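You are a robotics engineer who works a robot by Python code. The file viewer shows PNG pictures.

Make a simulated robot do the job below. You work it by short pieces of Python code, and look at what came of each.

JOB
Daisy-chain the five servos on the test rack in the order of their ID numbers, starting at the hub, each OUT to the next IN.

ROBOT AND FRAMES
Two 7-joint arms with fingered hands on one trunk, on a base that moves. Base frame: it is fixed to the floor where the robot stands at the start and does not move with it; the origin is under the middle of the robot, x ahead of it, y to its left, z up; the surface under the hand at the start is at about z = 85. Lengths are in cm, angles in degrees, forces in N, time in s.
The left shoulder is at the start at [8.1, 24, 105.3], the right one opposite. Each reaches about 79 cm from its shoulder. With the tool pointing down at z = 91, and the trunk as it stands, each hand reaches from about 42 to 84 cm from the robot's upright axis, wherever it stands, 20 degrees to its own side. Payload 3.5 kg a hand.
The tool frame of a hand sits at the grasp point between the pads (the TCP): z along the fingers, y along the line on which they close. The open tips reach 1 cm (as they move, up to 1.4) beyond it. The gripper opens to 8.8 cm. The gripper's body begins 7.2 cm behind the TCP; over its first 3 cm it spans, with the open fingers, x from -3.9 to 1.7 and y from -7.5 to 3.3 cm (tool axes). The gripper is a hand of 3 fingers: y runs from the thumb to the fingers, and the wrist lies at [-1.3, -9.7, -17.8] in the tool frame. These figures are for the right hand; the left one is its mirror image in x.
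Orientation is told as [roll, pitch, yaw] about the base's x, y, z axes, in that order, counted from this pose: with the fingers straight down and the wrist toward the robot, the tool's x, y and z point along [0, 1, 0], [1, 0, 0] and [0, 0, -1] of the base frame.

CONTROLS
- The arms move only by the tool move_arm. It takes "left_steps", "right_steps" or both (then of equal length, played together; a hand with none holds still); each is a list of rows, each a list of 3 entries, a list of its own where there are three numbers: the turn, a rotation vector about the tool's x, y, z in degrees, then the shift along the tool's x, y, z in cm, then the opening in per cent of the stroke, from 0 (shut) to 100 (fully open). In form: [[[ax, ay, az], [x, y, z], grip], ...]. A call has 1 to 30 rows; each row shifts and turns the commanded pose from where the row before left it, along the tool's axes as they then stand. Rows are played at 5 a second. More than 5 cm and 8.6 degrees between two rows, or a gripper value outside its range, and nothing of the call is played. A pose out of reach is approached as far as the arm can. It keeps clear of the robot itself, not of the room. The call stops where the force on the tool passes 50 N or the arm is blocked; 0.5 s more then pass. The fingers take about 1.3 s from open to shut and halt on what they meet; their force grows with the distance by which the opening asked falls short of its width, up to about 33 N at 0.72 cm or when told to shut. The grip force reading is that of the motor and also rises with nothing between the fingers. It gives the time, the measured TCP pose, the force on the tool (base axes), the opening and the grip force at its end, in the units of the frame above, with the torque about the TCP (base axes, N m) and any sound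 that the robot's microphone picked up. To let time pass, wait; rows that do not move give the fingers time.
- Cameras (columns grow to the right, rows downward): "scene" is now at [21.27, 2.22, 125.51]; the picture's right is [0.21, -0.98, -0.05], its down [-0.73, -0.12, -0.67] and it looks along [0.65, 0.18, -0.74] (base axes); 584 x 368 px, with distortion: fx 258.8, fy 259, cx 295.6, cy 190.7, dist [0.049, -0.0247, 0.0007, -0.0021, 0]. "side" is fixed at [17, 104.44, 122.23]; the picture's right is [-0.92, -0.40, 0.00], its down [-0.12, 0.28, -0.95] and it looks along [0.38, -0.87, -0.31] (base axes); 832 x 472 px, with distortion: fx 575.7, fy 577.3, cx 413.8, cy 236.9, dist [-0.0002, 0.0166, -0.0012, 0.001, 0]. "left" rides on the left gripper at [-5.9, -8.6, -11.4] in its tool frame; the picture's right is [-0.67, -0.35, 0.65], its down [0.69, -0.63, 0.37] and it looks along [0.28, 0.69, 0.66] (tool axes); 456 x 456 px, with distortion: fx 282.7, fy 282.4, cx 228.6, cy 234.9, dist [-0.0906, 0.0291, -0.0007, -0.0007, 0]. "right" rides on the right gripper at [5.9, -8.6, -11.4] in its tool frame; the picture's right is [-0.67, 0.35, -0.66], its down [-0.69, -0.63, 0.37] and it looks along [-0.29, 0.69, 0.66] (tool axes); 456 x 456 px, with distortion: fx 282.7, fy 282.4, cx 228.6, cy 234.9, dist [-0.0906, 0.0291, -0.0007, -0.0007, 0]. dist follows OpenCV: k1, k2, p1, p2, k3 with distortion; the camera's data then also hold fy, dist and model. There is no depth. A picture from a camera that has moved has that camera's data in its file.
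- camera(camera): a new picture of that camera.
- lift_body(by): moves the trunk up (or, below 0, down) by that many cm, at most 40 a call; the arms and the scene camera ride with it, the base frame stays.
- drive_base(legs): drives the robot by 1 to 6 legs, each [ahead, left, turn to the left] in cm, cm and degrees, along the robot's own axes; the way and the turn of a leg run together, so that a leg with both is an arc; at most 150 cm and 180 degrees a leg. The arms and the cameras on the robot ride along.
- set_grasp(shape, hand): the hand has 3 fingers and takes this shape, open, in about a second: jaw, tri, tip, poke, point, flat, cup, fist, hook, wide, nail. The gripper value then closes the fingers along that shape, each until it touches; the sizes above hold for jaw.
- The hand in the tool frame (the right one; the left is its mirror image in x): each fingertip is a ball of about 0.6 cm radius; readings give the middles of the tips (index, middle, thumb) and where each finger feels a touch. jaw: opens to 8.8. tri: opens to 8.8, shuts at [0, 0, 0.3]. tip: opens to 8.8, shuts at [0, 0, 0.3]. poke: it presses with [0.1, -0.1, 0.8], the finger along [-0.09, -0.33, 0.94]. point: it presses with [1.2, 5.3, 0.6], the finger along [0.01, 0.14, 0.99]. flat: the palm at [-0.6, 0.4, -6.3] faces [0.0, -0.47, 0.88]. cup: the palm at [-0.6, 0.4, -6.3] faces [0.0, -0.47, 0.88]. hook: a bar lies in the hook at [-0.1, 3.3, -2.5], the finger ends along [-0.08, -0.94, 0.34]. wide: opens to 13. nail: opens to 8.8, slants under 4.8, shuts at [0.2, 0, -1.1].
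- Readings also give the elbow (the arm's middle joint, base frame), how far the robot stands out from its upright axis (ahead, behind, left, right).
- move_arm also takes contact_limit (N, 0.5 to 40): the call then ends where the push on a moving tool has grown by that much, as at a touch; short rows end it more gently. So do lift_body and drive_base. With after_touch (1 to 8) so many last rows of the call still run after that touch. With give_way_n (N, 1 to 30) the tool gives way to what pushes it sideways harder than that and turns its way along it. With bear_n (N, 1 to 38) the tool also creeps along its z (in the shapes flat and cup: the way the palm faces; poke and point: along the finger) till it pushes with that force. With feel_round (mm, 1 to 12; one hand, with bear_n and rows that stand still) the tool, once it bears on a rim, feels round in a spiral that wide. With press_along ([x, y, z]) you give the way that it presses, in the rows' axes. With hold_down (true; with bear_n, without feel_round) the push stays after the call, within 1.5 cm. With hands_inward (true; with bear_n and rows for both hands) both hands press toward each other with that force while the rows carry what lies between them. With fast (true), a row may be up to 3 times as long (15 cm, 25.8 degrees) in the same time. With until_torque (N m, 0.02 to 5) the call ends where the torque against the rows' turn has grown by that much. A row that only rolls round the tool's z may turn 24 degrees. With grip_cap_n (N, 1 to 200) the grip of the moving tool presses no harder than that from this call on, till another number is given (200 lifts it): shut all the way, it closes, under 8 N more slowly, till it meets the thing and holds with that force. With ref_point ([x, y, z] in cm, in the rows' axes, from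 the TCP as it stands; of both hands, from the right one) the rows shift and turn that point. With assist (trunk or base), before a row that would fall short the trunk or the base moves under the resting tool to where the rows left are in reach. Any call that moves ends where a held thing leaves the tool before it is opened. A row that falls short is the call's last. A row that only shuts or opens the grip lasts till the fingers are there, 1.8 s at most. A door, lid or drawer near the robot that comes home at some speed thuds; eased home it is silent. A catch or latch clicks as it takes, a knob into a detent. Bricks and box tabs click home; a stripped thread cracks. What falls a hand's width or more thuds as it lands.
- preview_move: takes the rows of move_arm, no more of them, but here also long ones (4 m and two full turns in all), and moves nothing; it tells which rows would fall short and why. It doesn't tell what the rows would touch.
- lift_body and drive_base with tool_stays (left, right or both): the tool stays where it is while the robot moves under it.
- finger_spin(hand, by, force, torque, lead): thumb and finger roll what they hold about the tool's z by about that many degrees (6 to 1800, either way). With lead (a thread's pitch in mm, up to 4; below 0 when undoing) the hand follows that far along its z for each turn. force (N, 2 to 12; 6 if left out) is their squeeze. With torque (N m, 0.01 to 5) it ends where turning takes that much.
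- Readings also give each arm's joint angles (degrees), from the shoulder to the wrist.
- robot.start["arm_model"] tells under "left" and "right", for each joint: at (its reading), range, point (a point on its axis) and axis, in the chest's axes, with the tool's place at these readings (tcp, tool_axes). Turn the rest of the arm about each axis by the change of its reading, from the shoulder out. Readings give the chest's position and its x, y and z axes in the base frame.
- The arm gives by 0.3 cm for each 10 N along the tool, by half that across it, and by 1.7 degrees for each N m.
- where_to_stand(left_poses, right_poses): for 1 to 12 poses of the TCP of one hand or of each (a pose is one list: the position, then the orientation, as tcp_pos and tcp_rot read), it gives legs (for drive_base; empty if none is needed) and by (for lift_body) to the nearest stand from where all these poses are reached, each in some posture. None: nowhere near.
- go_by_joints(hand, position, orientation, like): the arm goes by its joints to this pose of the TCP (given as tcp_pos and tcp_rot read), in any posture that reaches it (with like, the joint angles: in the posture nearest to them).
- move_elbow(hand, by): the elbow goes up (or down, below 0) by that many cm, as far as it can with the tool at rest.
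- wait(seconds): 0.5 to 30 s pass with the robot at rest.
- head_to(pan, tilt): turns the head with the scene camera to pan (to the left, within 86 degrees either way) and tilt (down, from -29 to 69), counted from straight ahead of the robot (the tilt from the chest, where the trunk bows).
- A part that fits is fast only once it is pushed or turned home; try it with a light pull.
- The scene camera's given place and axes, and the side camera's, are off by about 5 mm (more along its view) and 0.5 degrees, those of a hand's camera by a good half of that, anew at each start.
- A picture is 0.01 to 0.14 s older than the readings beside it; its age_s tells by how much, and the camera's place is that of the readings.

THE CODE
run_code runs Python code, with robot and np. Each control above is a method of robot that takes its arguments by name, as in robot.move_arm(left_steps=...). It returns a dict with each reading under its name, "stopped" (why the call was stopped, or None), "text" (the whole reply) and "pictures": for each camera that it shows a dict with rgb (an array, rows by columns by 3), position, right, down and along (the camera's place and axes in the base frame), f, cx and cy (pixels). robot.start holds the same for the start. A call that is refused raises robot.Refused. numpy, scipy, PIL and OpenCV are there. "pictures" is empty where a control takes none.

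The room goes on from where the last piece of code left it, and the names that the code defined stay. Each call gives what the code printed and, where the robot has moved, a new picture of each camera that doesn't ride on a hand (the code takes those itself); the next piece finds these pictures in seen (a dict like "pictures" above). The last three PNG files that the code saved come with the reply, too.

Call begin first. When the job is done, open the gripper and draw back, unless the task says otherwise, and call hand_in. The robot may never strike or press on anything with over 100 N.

Request:
begin()

```text
The code runs in /workdir/runs/start0.
clock: 0.0
left_tcp_pos: [32.7, 36.55, 118.98]
left_tcp_rot: [0.0, 0.1, 0.1]
left_force: [-0.3, 0.5, -0.1]
left_moment: [-0.01, 0.02, 0.0]
left_opening: 8.76
left_gripper_force: 0.2
left_shape: jaw
left_fingertips: [[-0.47, 4.93, 0.18], [0.95, 5.05, 0.32], [0.01, -5.07, 0.08]]
left_joint angles: [-9.1, 104.5, 87.4, 112.6, 164.4, -141.2, 94.2]
left_elbow: [10.93, 52.38, 115.0]
right_tcp_pos: [43.81, 3.73, 113.25]
right_tcp_rot: [0.0, 0.1, 0.0]
right_force: [-0.1, -0.4, 0.2]
right_moment: [0.01, 0.02, 0.02]
right_opening: 8.76
right_gripper_force: 0.0
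right_shape: jaw
right_fingertips: [[0.56, 4.78, 0.16], [-0.81, 4.96, 0.29], [0.09, -5.0, 0.09]]
right_joint angles: [145.0, 43.5, -79.2, 102.2, -118.9, 110.4, -125.4]
right_elbow: [32.12, -26.86, 129.08]
trunk travel left (down, up): [-14.5, 31.0]
robot x, y, heading: [0.23, 0.01, -0.2]
stands out: [50.3, 23.5, 59.4, 31.3]
chest position: [4.98, 0.17, 106.13]
chest axes: [[0.9675, -0.0004, -0.2531], [0.0, 1.0, -0.0015], [0.2531, 0.0015, 0.9675]]
head pan, tilt: [12.8, 33.5]
at 0 s; pictures: scene, side
```

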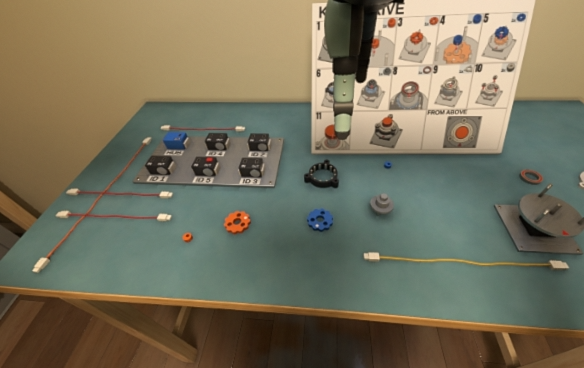

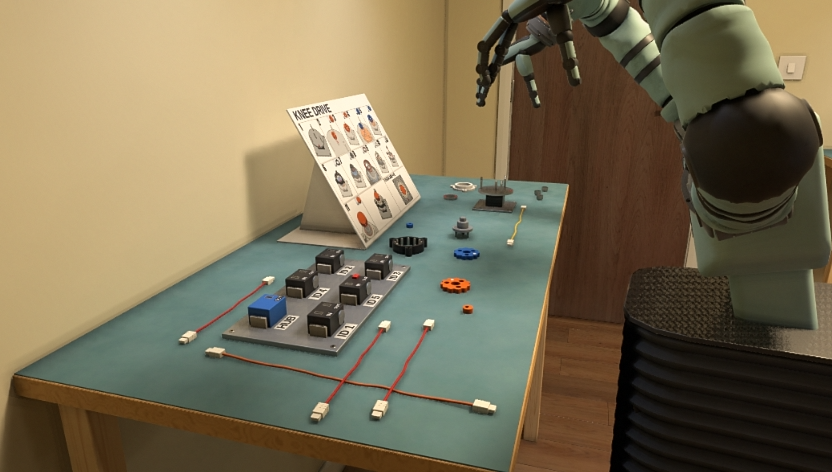

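```python
from PIL import Image
import cv2, json
print(robot.start.keys())
for k,v in robot.start['pictures'].items():
    print(k, {a:(b if a!='rgb' else b.shape) for a,b in v.items()})
print(robot.start['arm_model'])
def zoom(p, box, s, name):
    im = Image.fromarray(p['rgb']).crop(box)
    im = im.resize((int(im.width*s), int(im.height*s)), Image.BICUBIC)
    im.save(name)
P=robot.start['pictures']
zoom(P['scene'],(20,100,320,290),4,'a.png')
zoom(P['side'],(160,220,520,440),3.5,'b.png')
```

```text
dict_keys(['stopped', 'text', 'clock', 'left_tcp_pos', 'left_tcp_rot', 'left_force', 'left_moment', 'left_opening', 'left_gripper_force', 'left_shape', 'left_fingertips', 'left_joint angles', 'left_elbow', 'right_tcp_pos', 'right_tcp_rot', 'right_force', 'right_moment', 'right_opening', 'right_gripper_force', 'right_shape', 'right_fingertips', 'right_joint angles', 'right_elbow', 'trunk travel left (down, up)', 'robot x, y, heading', 'stands out', 'chest position', 'chest axes', 'head pan, tilt', 'pictures', 'arm_model'])
scene {'position': array([ 21.27,   2.22, 125.51]), 'right': array([ 0.2138, -0.9754, -0.0545]), 'down': array([-0.7322, -0.1231, -0.6698]), 'along': array([ 0.6466,  0.1831, -0.7405]), 'f': 258.8, 'cx': 295.6, 'cy': 190.7, 'fy': 259.0, 'dist': array([ 0.049 , -0.0247,  0.0007, -0.0021,  0.    ]), 'model': 'radial', 'age_s': 0.073, 'rgb': (368, 584, 3)}
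right {'position': array([ 35.35,   9.6 , 124.76]), 'right': array([ 0.3492, -0.6701,  0.655 ]), 'down': array([-0.6299, -0.6854, -0.3653]), 'along': array([ 0.6938, -0.285 , -0.6614]), 'f': 282.7, 'cx': 228.6, 'cy': 234.9, 'fy': 282.4, 'dist': array([-0.0906,  0.0291, -0.0007, -0.0007,  0.    ]), 'model': 'radial', 'age_s': 0.08, 'rgb': (456, 456, 3)}
left {'position': array([ 24.15,  30.89, 130.39]), 'right': array([-0.35  , -0.6697, -0.655 ]), 'down': array([-0.629 ,  0.6861, -0.3654]), 'along': array([ 0.6941,  0.2841, -0.6614]), 'f': 282.7, 'cx': 228.6, 'cy': 234.9, 'fy': 282.4, 'dist': array([-0.0906,  0.0291, -0.0007, -0.0007,  0.    ]), 'model': 'radial', 'age_s': 0.079, 'rgb': (456, 456, 3)}
side {'position': array([ 17.  , 104.44, 122.23]), 'right': array([-0.9156, -0.4022,  0.    ]), 'down': array([-0.1229,  0.2799, -0.9521]), 'along': array([ 0.3829, -0.8717, -0.3057]), 'f': 575.7, 'cx': 413.8, 'cy': 236.9, 'fy': 577.3, 'dist': array([-0.0002,  0.0166, -0.0012,  0.001 ,  0.    ]), 'model': 'radial', 'age_s': 0.086, 'rgb': (472, 832, 3)}
{'left': {'at': [-9.09, 104.51, 87.36, 112.6, 164.35, -141.23, 94.16], 'range': [[-66.0, 170.0], [-23.0, 147.0], [-147.0, 147.0], [2.0, 144.0], [-164.0, 164.0], [-164.0, 164.0], [-172.0, 172.0]], 'point': [[3.66, 17.14, 0.09], [3.34, 23.87, 0.12], [3.26, 32.61, 2.4], [3.66, 52.3, 10.46], [5.58, 49.13, 19.31], [9.24, 37.49, 34.44], [13.56, 37.5, 31.04]], 'axis': [[0.0012, -0.9549, -0.2969], [0.9879, 0.0473, -0.1479], [0.0085, -0.9676, -0.2525], [0.9797, 0.0586, -0.1918], [-0.1882, 0.5987, -0.7785], [-0.9272, 0.064, -0.3691], [-0.7857, -0.0014, 0.6186]], 'slides': [False, False, False, False, False, False, False], 'tcp': [23.15, 36.26, 19.72], 'tool_axes': [[0.0002, 1.0, 0.0025], [0.9669, -0.0008, 0.2553], [0.2553, 0.0023, -0.9669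]]}, 'right': {'at': [144.97, 43.49, -79.24, 102.15, -118.88, 110.44, -125.43], 'range': [[-66.0, 170.0], [-23.0, 147.0], [-147.0, 147.0], [2.0, 144.0], [-164.0, 164.0], [-164.0, 164.0], [-172.0, 172.0]], 'point': [[3.67, -17.46, 0.03], [4.8, -23.13, 3.49], [9.43, -25.01, 11.02], [20.51, -26.56, 29.12], [21.88, -17.4, 31.63], [21.62, 2.04, 31.72], [25.93, 2.05, 28.31]], 'axis': [[-0.0005, -0.9558, 0.2941], [0.8205, -0.1685, -0.5462], [0.5122, -0.2075, 0.8334], [-0.8534, -0.0143, 0.521], [-0.0138, 0.9999, 0.0048], [-0.045, 0.5037, -0.8627], [0.785, 0.0021, -0.6195]], 'slides': [False, False, False, False, False, False, False], 'tcp': [35.5, 3.35, 16.99], 'tool_axes': [[-0.0011, 1.0, 0.002], [0.9672, 0.0005, 0.2541], [0.2541, 0.0022, -0.9672]]}}
at 0 s; pictures: a.png, b.png
```

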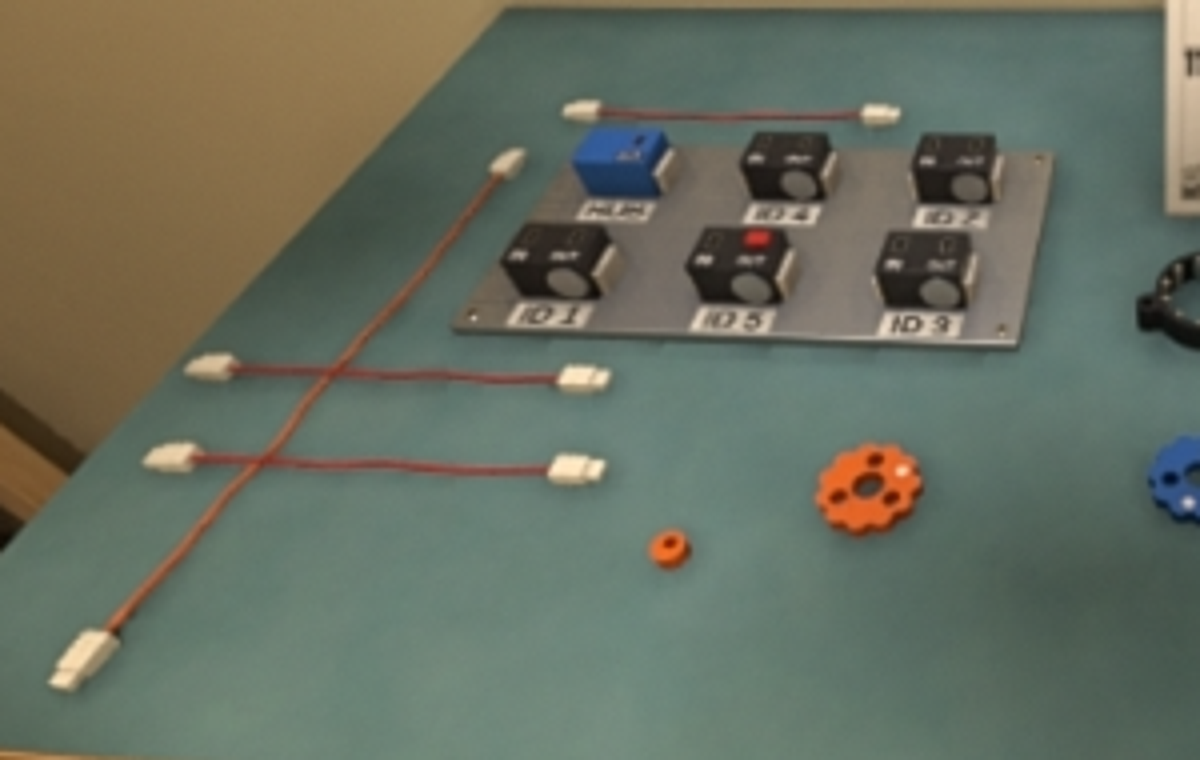

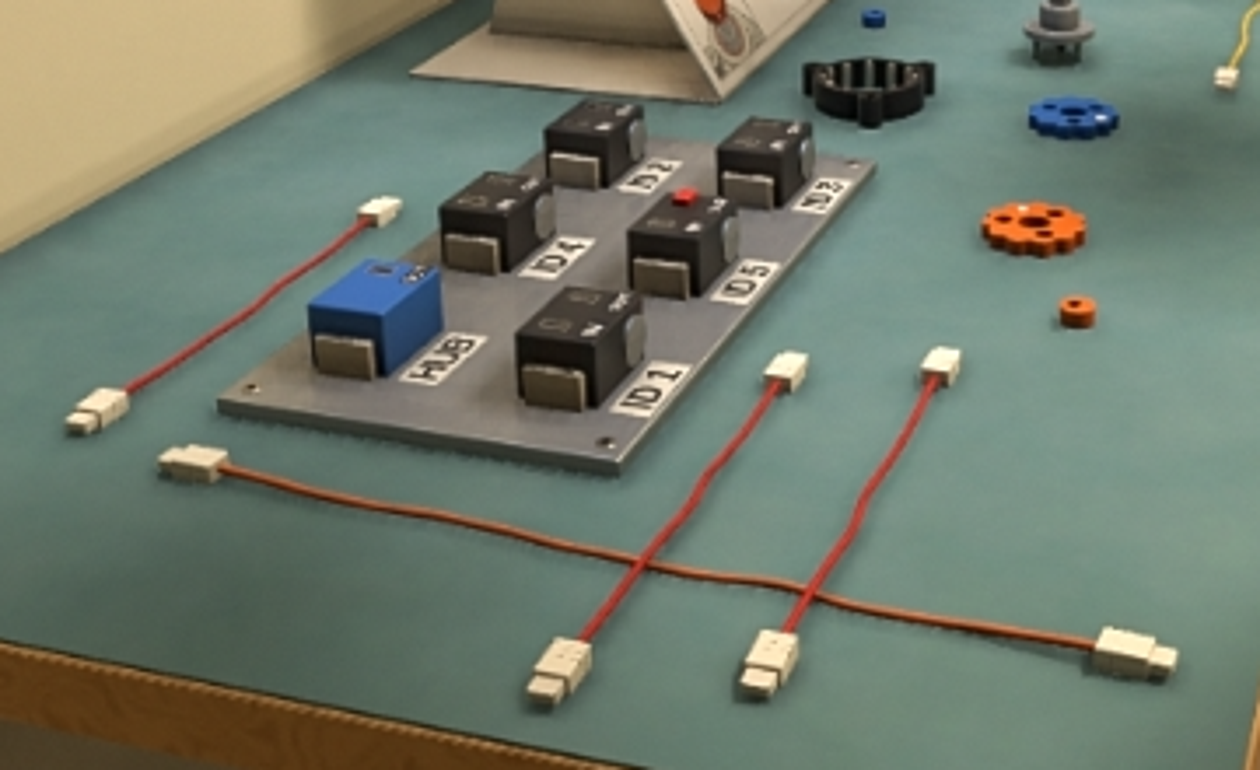

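```python
from scipy.spatial.transform import Rotation as Rot
np.set_printoptions(precision=2, suppress=True, linewidth=150)
def K(p): return np.array([[p['f'],0,p['cx']],[0,p.get('fy',p['f']),p['cy']],[0,0,1.]])
def Rc(p): return np.array([p['right'],p['down'],p['along']]).T
def ray(p,uv):
    u=cv2.undistortPoints(np.array([[uv]],float),K(p),np.array(p['dist'],float))[0,0]
    d=Rc(p)@np.array([u[0],u[1],1]); return np.array(p['position'],float), d/np.linalg.norm(d)
def onz(p,uv,z):
    o,d=ray(p,uv); return o+d*(z-o[2])/d[2]
def proj(p,X):
    X=np.atleast_2d(np.array(X,float)); Xc=(X-p['position'])@Rc(p)
    uv,_=cv2.projectPoints(Xc,np.zeros(3),np.zeros(3),K(p),np.array(p['dist'],float)); return uv[:,0]
def tri(*obs):
    A=np.zeros((3,3));b=np.zeros(3);rs=[]
    for p,uv in obs:
        o,d=ray(p,uv);M=np.eye(3)-np.outer(d,d);A+=M;b+=M@o;rs.append((M,o))
    X=np.linalg.solve(A,b); return X,[round(float(np.linalg.norm(M@(X-o))),2) for M,o in rs]
sc=lambda u,v:(20+u/4-.375,100+v/4-.375)
sd=lambda u,v:(160+u/3.5-.36,220+v/3.5-.36)
prs={'A_l':((585,110),(100,410)),'A_r':((880,113),(380,210)),'O_far':((510,162),(195,462)),'O_near':((85,658),(1130,652)),
'B_l':((210,367),(562,668)),'B_r':((582,378),(787,370)),'C_l':((172,457),(770,662)),'C_r':((576,468),(940,365)),
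'redcap':((757,237),(685,195)),'hubout':((638,140),(380,270)),'holeNL':((472,316),(606,441)),'holeNR':((1002,329),(853,163)),'bush':((668,544),(1077,305))}
for k,(a,b) in prs.items(): print(k,*tri((P['scene'],sc(*a)),(P['side'],sd(*b))))
for uv in [(371,257),(559,265),(0,285),(583,334),(146,101),(583,100),(312,152),(502,152)]: print(uv,onz(P['scene'],uv,85.3))
Image.fromarray(P['left']['rgb']).resize((912,912),Image.BICUBIC).save('a.png')
Image.fromarray(P['right']['rgb']).resize((912,912),Image.BICUBIC).save('b.png')
```

```text
A_l [73.28 52.51 85.53] [0.05, 0.05]
A_r [75.72 31.81 85.76] [0.02, 0.02]
O_far [67.06 54.21 85.54] [0.06, 0.06]
O_near [32.14 51.71 85.48] [0.19, 0.19]
B_l [47.83 59.64 85.55] [0.14, 0.14]
B_r [50.4  38.91 85.68] [0.12, 0.12]
C_l [42.17 56.73 85.52] [0.18, 0.18]
C_r [44.98 35.96 85.66] [0.15, 0.15]
redcap [58.87 31.78 89.23] [0.04, 0.04]
hubout [66.62 43.36 88.86] [0.02, 0.02]
holeNL [53.55 47.43 85.94] [0.0, 0.0]
holeNR [57.1  17.83 86.2 ] [0.05, 0.05]
bush [41.53 29.06 86.06] [0.19, 0.19]
(371, 257) [43.93 -3.47 85.3 ]
(559, 265) [ 48.07 -31.6   85.3 ]
(0, 285) [27.85 55.83 85.3 ]
(583, 334) [ 37.93 -30.75  85.3 ]
(146, 101) [85.94 67.14 85.3 ]
(583, 100) [101.4  -57.34  85.3 ]
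(312, 152) [69.32 10.94 85.3 ]
(502, 152) [ 75.43 -30.93  85.3 ]
at 0 s; pictures: a.png, b.png
```

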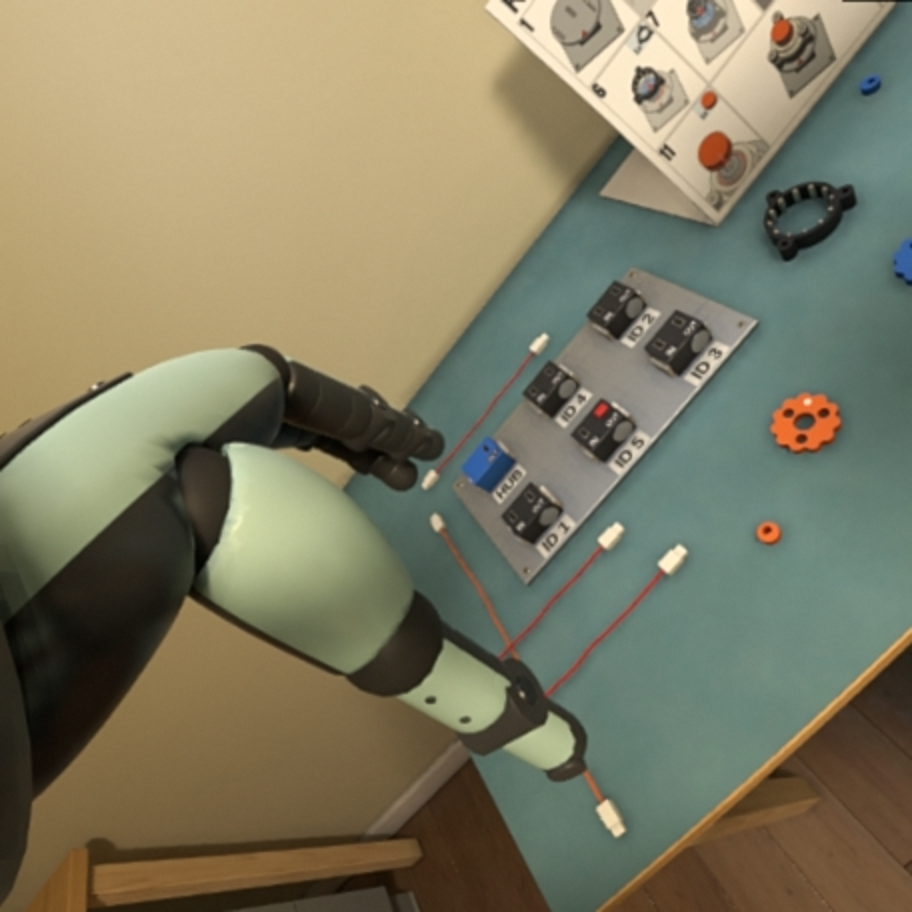

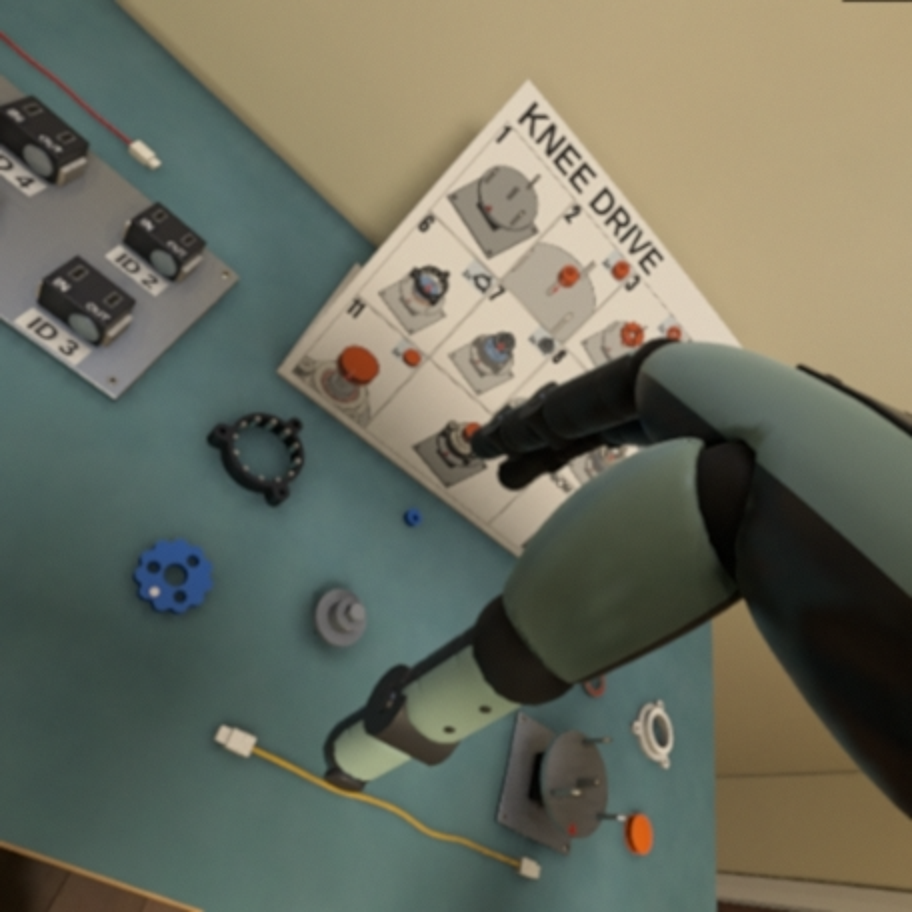

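```python
ims=[]
for pan,tilt in [(80,45),(40,65),(-70,50)]:
    r=robot.head_to(pan=pan,tilt=tilt)
    p=robot.camera(camera='scene')['pictures']['scene']; ims.append(p['rgb'])
    print(p['position'],p['along'])
Image.fromarray(np.vstack(ims)).save('a.png')
r=robot.head_to(pan=35,tilt=30)
print(r['text'])
```

```text
[ 13.58   8.44 125.69] [-0.06  0.69 -0.72]
[ 16.11   4.18 122.37] [ 0.08  0.27 -0.96]
[ 14.6   -7.27 124.71] [ 0.02 -0.6  -0.8 ]
clock: 7.8
left_tcp_pos: [32.68, 36.52, 118.99]
left_tcp_rot: [-0.1, 0.2, 0.0]
left_force: [0.2, 0.2, 0.3]
left_moment: [-0.01, -0.01, 0.01]
left_opening: 8.76
left_gripper_force: 0.2
left_shape: jaw
left_fingertips: [[-0.47, 4.93, 0.18], [0.95, 5.05, 0.32], [0.01, -5.07, 0.08]]
left_joint angles: [-9.1, 104.6, 87.4, 112.5, 164.5, -141.3, 94.3]
left_elbow: [10.93, 52.38, 115.0]
right_tcp_pos: [43.81, 3.7, 113.26]
right_tcp_rot: [-0.1, 0.2, 0.0]
right_force: [0.0, -0.1, -0.2]
right_moment: [-0.02, 0.0, -0.02]
right_opening: 8.76
right_gripper_force: 0.0
right_shape: jaw
right_fingertips: [[0.56, 4.78, 0.16], [-0.81, 4.96, 0.29], [0.09, -5.0, 0.09]]
right_joint angles: [145.0, 43.5, -79.3, 102.1, -118.8, 110.5, -125.5]
right_elbow: [32.12, -26.86, 129.08]
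trunk travel left (down, up): [-14.5, 31.0]
robot x, y, heading: [0.23, 0.01, -0.2]
stands out: [50.3, 23.5, 59.3, 31.3]
chest position: [4.98, 0.17, 106.13]
chest axes: [[0.9675, -0.0004, -0.253], [0.0, 1.0, -0.0015], [0.253, 0.0015, 0.9675]]
head pan, tilt: [34.9, 29.9]
at 8 s; pictures: scene, side, a.png
```

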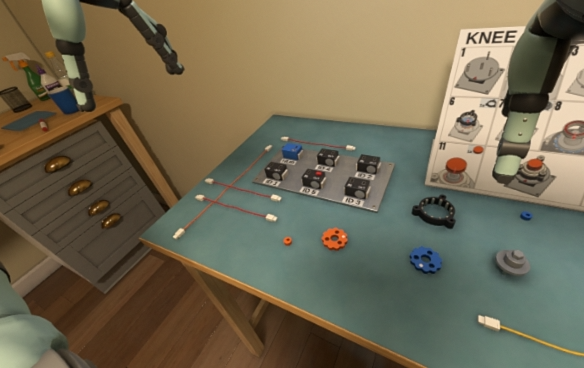

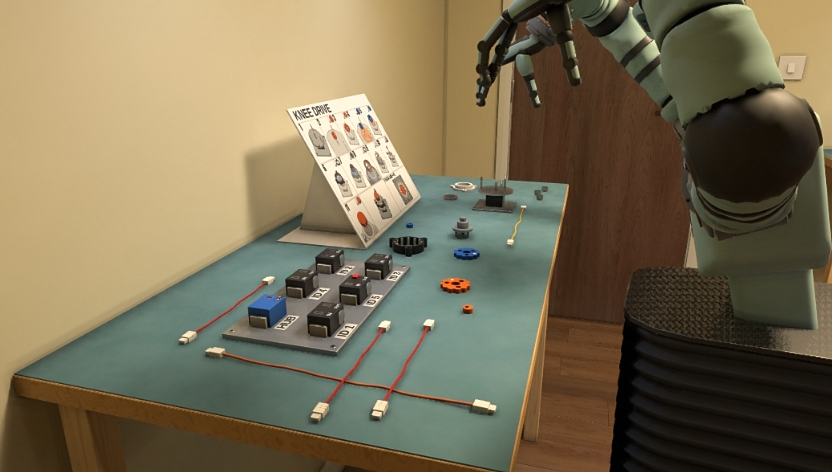

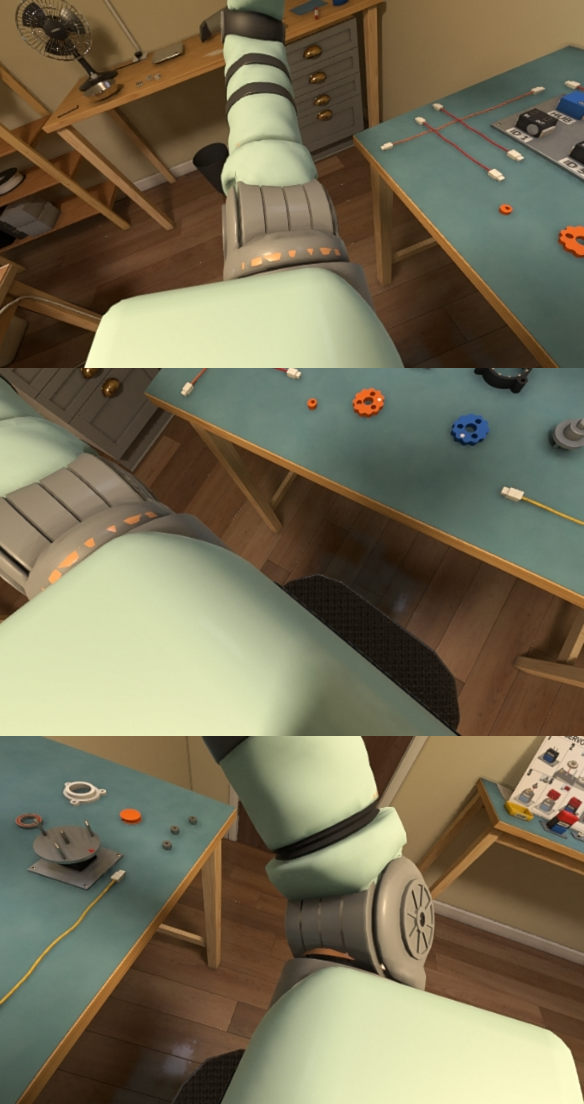

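```python
R0=np.array([[0,1,0],[1,0,0],[0,0,-1.]]).T
def rpy2R(rpy): return Rot.from_euler('xyz',rpy,degrees=True).as_matrix()@R0
def R2rpy(R): return Rot.from_matrix(R@R0.T).as_euler('xyz',degrees=True)
TH=6.9
RT=Rot.from_euler('z',TH,degrees=True).as_matrix()
def T2B(p): return RT@np.array(p,float)
def B2T(p): return np.array(p,float)@RT
S={'r':r}
GR={'left':100,'right':100}
def upd(r):
    S['r']=r; return r
def pose(h,r=None):
    r=r or S['r']; return np.array(r[h+'_tcp_pos'],float), rpy2R(r[h+'_tcp_rot'])
def brief(r=None,hs=('left','right')):
    r=r or S['r']
    if r.get('stopped'): print('STOPPED:',r['stopped'])
    for h in hs:
        p,R=pose(h,r)
        print(h,'T',B2T(p),'rpyT',R2rpy(RT.T@R),'F',B2T(r[h+'_force']),'op',r[h+'_opening'],'gf',r[h+'_gripper_force'],'q',np.round(r[h+'_joint angles']).astype(int),'elb',B2T(r[h+'_elbow']))
    known=('clock','left_','right_','trunk','robot x','stands','chest','head')
    for l in r['text'].split('\n'):
        if l.strip() and (not l.startswith(known) or 'touch' in l): print('  >',l)
def mkrows(p0,R0_,p1,R1,g,n=None,step=3.0,astep=7.0):
    rv=Rot.from_matrix(R0_.T@R1).as_rotvec()
    if n is None: n=max(1,int(np.ceil(np.linalg.norm(p1-p0)/step)),int(np.ceil(np.degrees(np.linalg.norm(rv))/astep)))
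    rows=[];R=R0_.copy();d=(p1-p0)/n;dR=Rot.from_rotvec(rv/n).as_matrix()
    for i in range(n):
        rows.append([[float(x) for x in np.degrees(rv/n)],[float(x) for x in R.T@d],float(g)]);R=R@dR
    return rows
def RTab(roll=0,pitch=0,yaw=0): return RT@rpy2R([roll,pitch,yaw])
print(B2T([53.55,47.43,85.94]),B2T([57.1,17.83,86.2]),B2T([27.85,55.83,85.3]),B2T([37.93,-30.75,85.3]),B2T([66.62,43.36,88.86]),B2T([58.87,31.78,89.2]))
tgt=T2B([3,27,0]); print(tgt)
r=upd(robot.drive_base(legs=[[0,0,7.1],[3-0.23,27,0]]))
print(r['text'])
r=upd(robot.head_to(pan=0,tilt=30))
```

```text
[58.86 40.65 85.94] [58.83 10.84 86.2 ] [34.36 52.08 85.3 ] [ 33.96 -35.08  85.3 ] [71.35 35.04 88.86] [62.26 24.48 89.2 ]
[-0.27 27.16  0.  ]
clock: 10.8
left_tcp_pos: [27.18, 67.73, 119.04]
left_tcp_rot: [-0.1, 0.0, 7.2]
left_force: [0.7, -0.1, -0.2]
left_moment: [-0.01, -0.01, 0.02]
left_opening: 8.76
left_gripper_force: 0.1
left_shape: jaw
left_fingertips: [[-0.47, 4.93, 0.18], [0.95, 5.05, 0.32], [0.01, -5.07, 0.08]]
left_joint angles: [-9.1, 104.6, 87.4, 112.6, 164.5, -141.3, 94.3]
left_elbow: [3.86, 80.47, 115.62]
right_tcp_pos: [42.48, 36.41, 113.24]
right_tcp_rot: [-0.1, 0.3, 7.3]
right_force: [0.3, -0.2, -0.3]
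right_moment: [0.02, -0.01, 0.02]
right_opening: 8.77
right_gripper_force: 0.1
right_shape: jaw
right_fingertips: [[0.56, 4.78, 0.16], [-0.81, 4.96, 0.29], [0.09, -5.0, 0.09]]
right_joint angles: [145.0, 43.6, -79.3, 102.2, -118.8, 110.5, -125.5]
right_elbow: [34.56, 5.14, 129.15]
trunk travel left (down, up): [-14.5, 31.0]
robot x, y, heading: [-1.17, 27.41, 7.3]
stands out: [50.2, 24.3, 59.3, 31.4]
chest position: [4.11, 28.02, 106.05]
chest axes: [[0.9598, 0.1213, -0.253], [-0.1257, 0.9921, -0.0014], [0.2509, 0.0332, 0.9675]]
head pan, tilt: [34.9, 29.9]
at 12 s; pictures: scene, side
```

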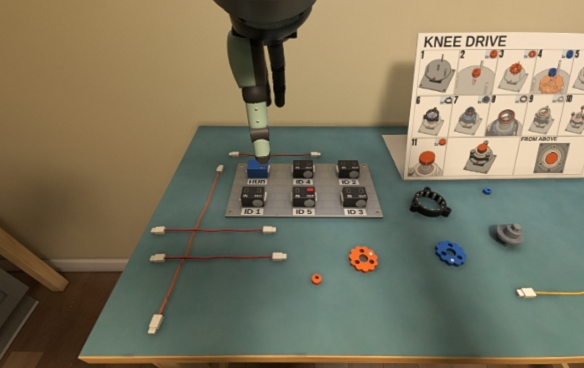

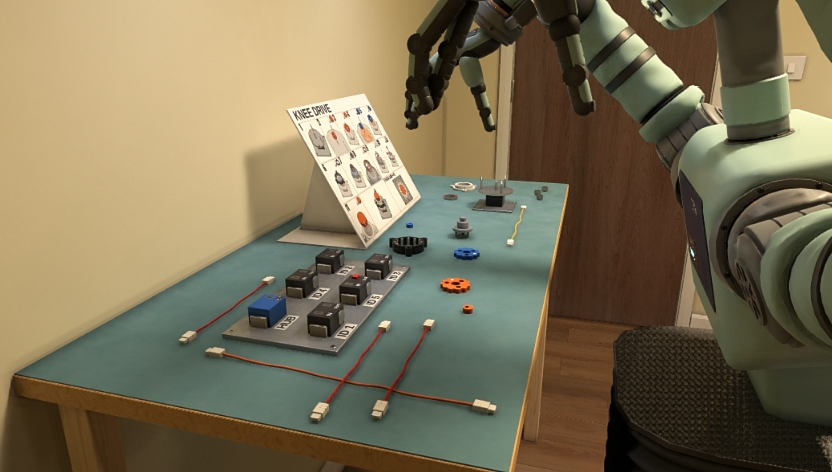

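```python
from scipy.optimize import least_squares
AM=robot.start['arm_model']
def chest(r=None):
    r=r or S['r']; return np.array(r['chest position'],float), np.array(r['chest axes'],float).T
def fk(h,q,full=False):
    m=AM[h];R=np.eye(3);t=np.zeros(3);pts=[]
    for i in range(7):
        a=np.array(m['axis'][i]);a=a/np.linalg.norm(a);c=np.array(m['point'][i])
        pts.append(R@c+t)
        Ri=Rot.from_rotvec(a*np.radians(q[i]-m['at'][i])).as_matrix()
        t=R@(c-Ri@c)+t;R=R@Ri
    p=R@np.array(m['tcp'])+t;Rt=R@np.array(m['tool_axes']).T
    return (p,Rt,pts) if full else (p,Rt)
def fkB(h,q,ch=None):
    c,Cx=ch or chest();p,R,pts=fk(h,q,True);return c+Cx@p,Cx@R,[c+Cx@x for x in pts]
for h in ('left','right'):
    p,R,pts=fkB(h,S['r'][h+'_joint angles']);print(p,R2rpy(R),pose(h)[0],pts[3])
def ik(h,p,R,q0,ch=None,w=0.004):
    c,Cx=ch or chest();pc=Cx.T@(p-c);Rc_=Cx.T@R;rg=np.array(AM[h]['range'],float);mid=rg.mean(1);half=(rg[:,1]-rg[:,0])/2
    def f(q):
        pp,RR=fk(h,q);return np.r_[pp-pc,20*Rot.from_matrix(Rc_.T@RR).as_rotvec(),w*30*((q-mid)/half)**3]
    s=least_squares(f,np.clip(q0,rg[:,0]+1,rg[:,1]-1),bounds=(rg[:,0],rg[:,1]),max_nfev=60,x_scale=30)
    return s.x,np.linalg.norm(s.fun[:6]),np.min(np.minimum(s.x-rg[:,0],rg[:,1]-s.x))
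rng=np.random.default_rng(0)
def iks(h,p,R,n=12,ch=None):
    rg=np.array(AM[h]['range'],float);out=[]
    for i in range(n):
        q,e,m=ik(h,p,R,rng.uniform(rg[:,0],rg[:,1]),ch)
        if e<0.1 and not any(np.abs(q-o[0]).max()<25 for o in out): out.append((q,m))
    return sorted(out,key=lambda o:-o[1])
import time;t0=time.time()
for roll in (-45,0,45):
    print('roll',roll,RTab(roll)[:,2])
    for q,m in iks('left',T2B([65,35,92]),RTab(roll)):
        print(np.round(q),round(m),B2T(fkB('left',q)[2][3]))
print(time.time()-t0)
```

```text
[ 26.7   67.45 119.24] [-0.12 -0.08  7.23] [ 27.18  67.77 119.02] [  3.67  80.69 115.16]
[ 42.03  36.17 113.49] [-0.02  0.03  7.18] [ 42.48  36.44 113.23] [ 34.43   5.11 129.08]
roll -45 [ 0.08 -0.7  -0.71]
[ 60.  42. -24.  99.  78. -73.  82.] 45 [35.4  65.37 91.7 ]
[ 87.  64. -71. 100.  80. -36.  91.] 44 [ 36.51  70.02 106.44]
[  95.   65.  -83.  100. -116.   29. -101.] 44 [ 36.69  69.62 109.28]
[  76.   60.  -55.  100. -124.   47. -116.] 40 [ 36.2   69.86 101.86]
[132. -20. 137.  99. -11. -97. -18.] 3 [ 35.11  29.95 112.33]
roll 0 [ 0.  0. -1.]
[  87.   41.  -52.   93.   83. -108.   97.] 51 [ 41.61  60.43 102.42]
[ 120.   49. -101.   94.   92.  -70.   98.] 46 [ 40.31  59.53 117.49]
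[ 122.   49. -103.   94. -125.   68. -119.] 39 [ 40.14  59.15 118.26]
[  69.    9.  -10.   92.   58. -137.   79.] 27 [38.68 48.92 90.05]
[ 69.  -5.   5.  92. 117. 135. 141.] 18 [36.52 42.33 88.91]
roll 45 [-0.08  0.7  -0.71]
[ 116.   25.  -97.   75.  100. -121.   99.] 43 [ 42.94  48.13 113.02]
[  74.   -5.  -17.   74.   15. -140.   54.] 18 [37.36 40.6  91.15]
7.8401875495910645
at 12 s; pictures: none, as the robot has not moved
```

```python
def go(h,pT,R,g=None,step=3.0,astep=7.0,n=None,tail=0,**kw):
    if g is None: g=GR[h]
    GR[h]=g
    p0,R0_=pose(h)
    rows=mkrows(p0,R0_,T2B(pT),R,g,n=n,step=step,astep=astep)+[[[0,0,0],[0,0,0],float(g)]]*tail
    for i in range(0,len(rows),30):
        r=upd(robot.move_arm(**{h+'_steps':rows[i:i+30]},**kw))
        if r['stopped']: break
    return r
def gj(h,pT,R,like=None):
    kw={} if like is None else {'like':[float(x) for x in like]}
    return upd(robot.go_by_joints(hand=h,position=[float(x) for x in T2B(pT)],orientation=[float(x) for x in R2rpy(R)],**kw))
def cam(c): return robot.camera(camera=c)['pictures'][c]
r=gj('right',[48,2,113],RTab(0),like=[110,50,-80,100,85,-100,97]);brief()
r=gj('left',[55,45,113],RTab(0),like=[110,50,-80,100,85,-100,97]);brief()
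```

```text
left T [ 35.12  63.93 119.05] rpyT [-0.1  0.   0.3] F [ 0.27 -0.23  0.1 ] op 8.76 gf 0.0 q [  -9  104   87  113  164 -141   94] elb [ 13.2   79.74 115.35]
right T [ 48.01   2.17 112.97] rpyT [ 0.2 -0.1 -0.3] F [ 0.01  0.1  -0.2 ] op 8.78 gf 0.0 q [ 128   95  -72  122  132 -107   91] elb [ 23.33 -21.63 120.19]
left T [ 55.01  44.94 113.12] rpyT [-0.2 -0.1  0. ] F [-0.93  0.62  0.5 ] op 8.76 gf 0.0 q [ 122   74  -67  108  124 -110   97] elb [ 31.91  69.99 121.01]
right T [ 48.13   2.04 113.03] rpyT [ 0.2 -0.1 -0.3] F [-0.19  0.12 -0.6 ] op 8.78 gf 0.1 q [ 128   96  -70  122  132 -107   91] elb [ 23.33 -21.63 120.19]
at 21 s; pictures: scene, side
```

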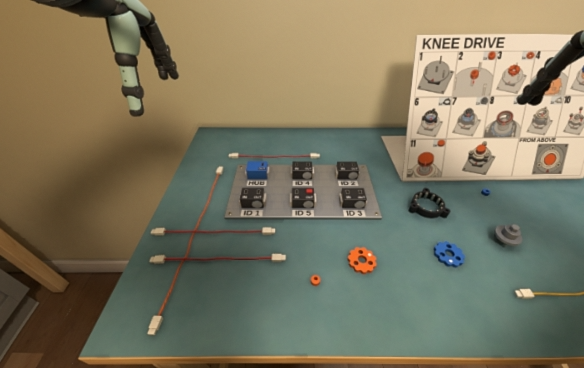

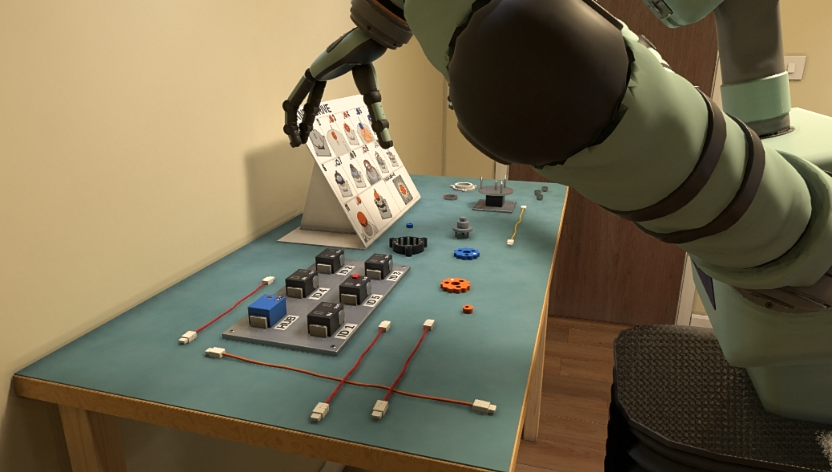

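```python
def rect(p,z,xr,yr,s=40):
    # top view in table frame on plane z; up = +X, left = +Y
    xs=np.arange(xr[1],xr[0],-1/s);ys=np.arange(yr[1],yr[0],-1/s)
    X,Y=np.meshgrid(xs,ys,indexing='ij');Pt=np.stack([X,Y,np.full_like(X,z)],-1).reshape(-1,3)@RT.T
    Xc=(Pt-p['position'])@Rc(p);x=Xc[:,0]/Xc[:,2];y=Xc[:,1]/Xc[:,2];k1,k2,p1,p2,k3=p['dist'];r2=x*x+y*y
    f=1+k1*r2+k2*r2*r2;xd=x*f+2*p1*x*y+p2*(r2+2*x*x);yd=y*f+p1*(r2+2*y*y)+2*p2*x*y
    u=(p['f']*xd+p['cx']).reshape(X.shape).astype(np.float32);v=(p['fy']*yd+p['cy']).reshape(X.shape).astype(np.float32)
    u[(Xc[:,2]<0.1).reshape(X.shape)]=-10
    return cv2.remap(p['rgb'],u,v,cv2.INTER_CUBIC)
def grid(im,xr,yr,s,d=1,col=(255,255,0)):
    im=im.copy()
    for x in np.arange(np.ceil(xr[0]/d)*d,xr[1],d):
        v=int(round((xr[1]-x)*s));cv2.line(im,(0,v),(10,v),col,1);cv2.putText(im,'%g'%x,(12,v+4),0,0.4,col,1)
    for y in np.arange(np.ceil(yr[0]/d)*d,yr[1],d):
        u=int(round((yr[1]-y)*s));cv2.line(im,(u,0),(u,10),col,1);cv2.putText(im,'%g'%y,(u-8,22),0,0.4,col,1)
    return im
def sv(im,name): Image.fromarray(im).save(name)
def big(p,name,s=2): sv(cv2.resize(p['rgb'],None,fx=s,fy=s,interpolation=cv2.INTER_CUBIC),name)
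def gam(im,g=0.6): return (255*(im/255.)**g).astype(np.uint8)
r=upd(robot.set_grasp(shape='tip',hand='left'));print(r['left_fingertips'])
r=go('left',[65,39,96],RTab(0),g=30);brief(hs=['left']);print(r['left_fingertips'])
L1=cam('left');big(L1,'a.png')
sv(grid(gam(rect(L1,88.9,(58,76),(20,42),50)),(58,76),(20,42),50),'b.png')
```

```text
[[-0.09, 4.89, 0.23], [0.72, -0.26, -3.81], [0.01, -5.07, 0.08]]
left T [65.01 39.06 95.88] rpyT [ 0.4 -0.1  0.1] F [-0.23  0.63 -0.1 ] op 2.59 gf 0.1 q [105  56 -74  97  94 -91  94] elb [ 39.78  64.56 112.69]
  > left joints allow a turn about the tool's z of: [120.0, -90.0]
[[-0.03, 1.76, 0.32], [0.8, -0.28, -4.02], [0.01, -1.88, 0.26]]
at 24 s; pictures: scene, side, a.png, b.png
```

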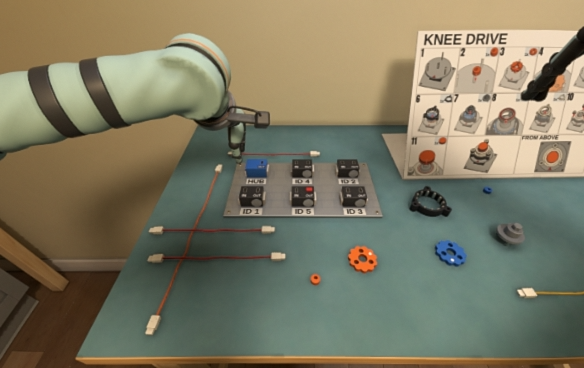

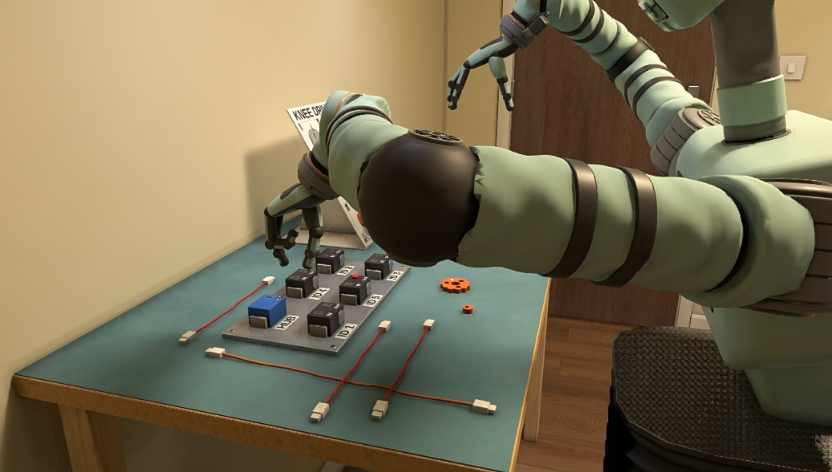

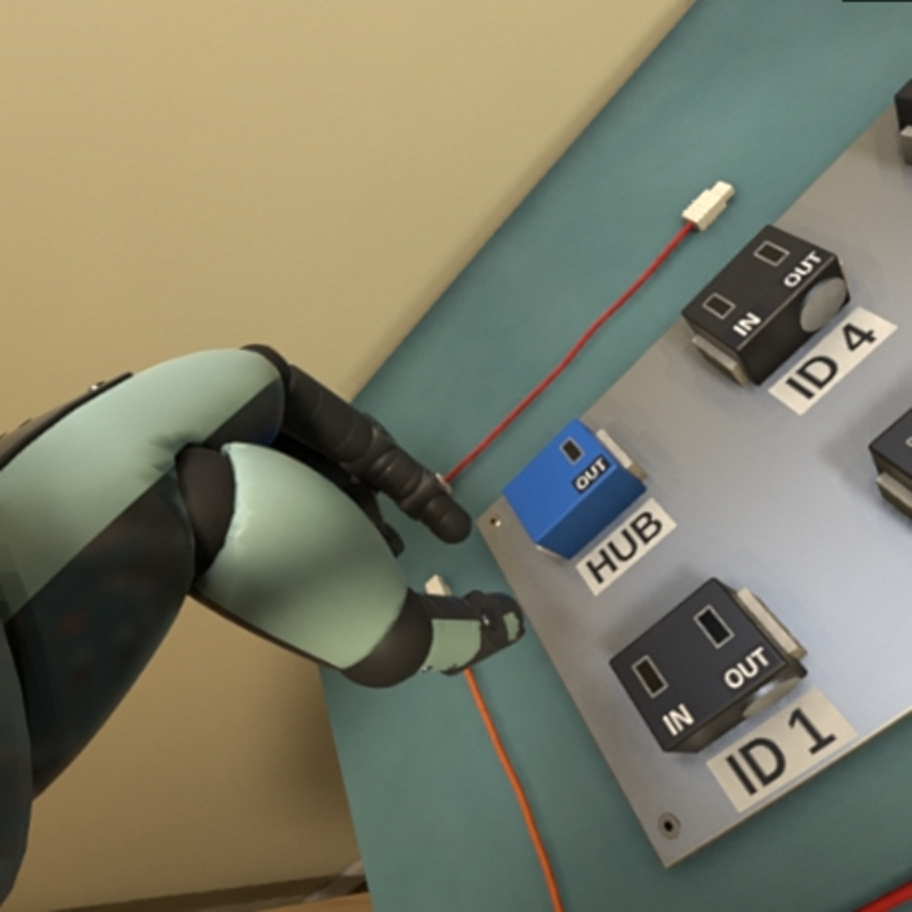

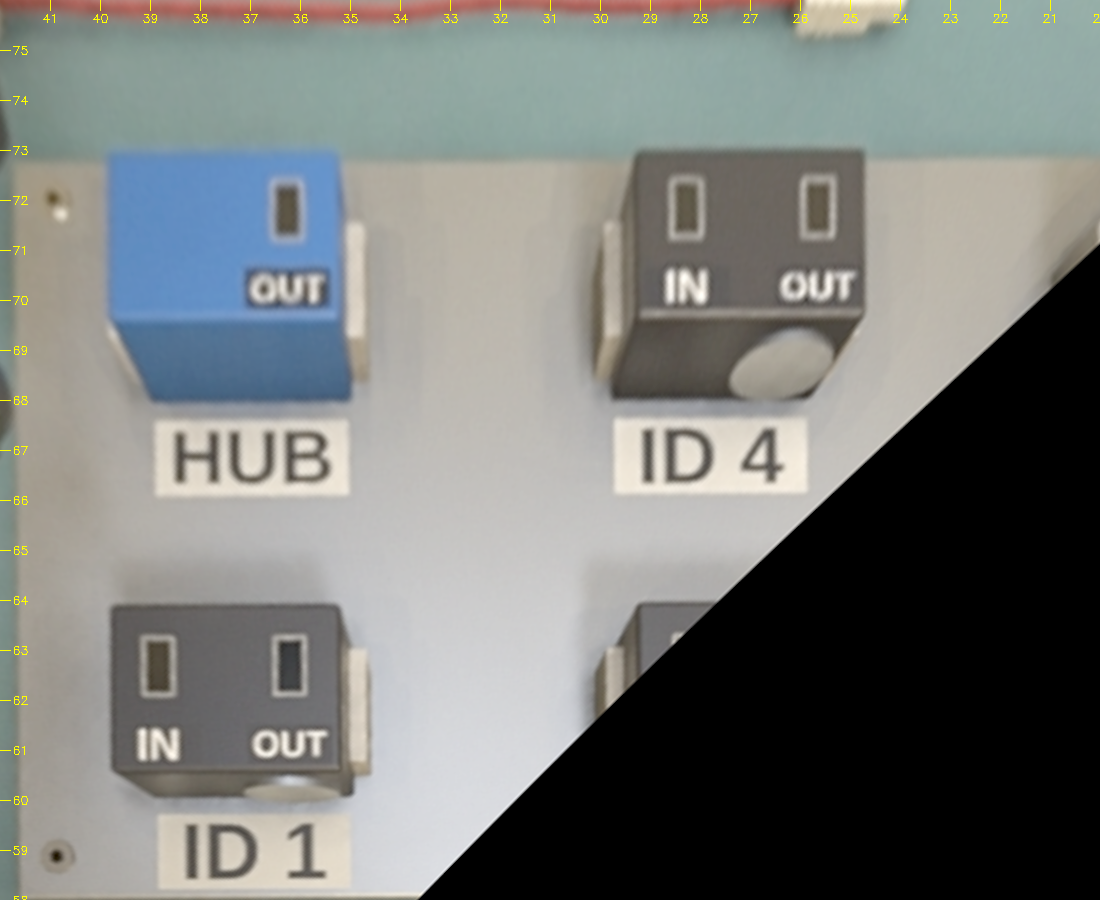

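```python
for k,(a,b) in prs.items(): print(k,B2T(tri((P['scene'],sc(*a)),(P['side'],sd(*b)))[0]))
def cz(p,XT,half=30,s=10,g=1.0):
    u,v=proj(p,T2B(XT))[0];M=np.array([[s,0,half*s-u*s],[0,s,half*s-v*s]],float)
    return gam(cv2.warpAffine(p['rgb'],M,(2*half*s,2*half*s),flags=cv2.INTER_CUBIC),g)
CAL=[L1]
r=go('left',[66,41,92],RTab(0),g=30);L2=cam('left');CAL.append(L2)
r=go('left',[58,41,94],RTab(0));
r=go('left',[53,36,88.5],RTab(0));brief(hs=['left']);L3=cam('left');big(L3,'a.png')
sv(np.hstack([cz(L3,[54.7,32.6,85.5],40,7),cz(L3,[49,30.3,85.5],40,7)]),'b.png')
sv(np.hstack([cz(L2,[62.7,37.5,88.9],50,6,0.6),cz(L2,[71.8,36.3,88.9],50,6,0.6)]),'c.png')
```

```text
A_l [79.06 43.33 85.53]
A_r [78.99 22.49 85.76]
O_far [73.09 45.76 85.54]
O_near [38.12 47.47 85.48]
B_l [54.64 53.47 85.55]
B_r [54.71 32.57 85.68]
C_l [48.68 51.25 85.52]
C_r [48.97 30.3  85.66]
redcap [62.26 24.48 89.23]
hubout [71.35 35.04 88.86]
holeNL [58.86 40.66 85.94]
holeNR [58.83 10.84 86.2 ]
bush [44.72 23.86 86.06]
left T [53.23 36.19 88.32] rpyT [0.  0.3 0. ] F [ 0.29 -0.14 -0.1 ] op 2.82 gf 0.1 q [101  57 -80 124  86 -98 124] elb [ 39.43  65.76 110.48]
  > left joints allow a turn about the tool's z of: [150.0, -90.0]
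at 28 s; pictures: scene, side, a.png, b.png, c.png
```

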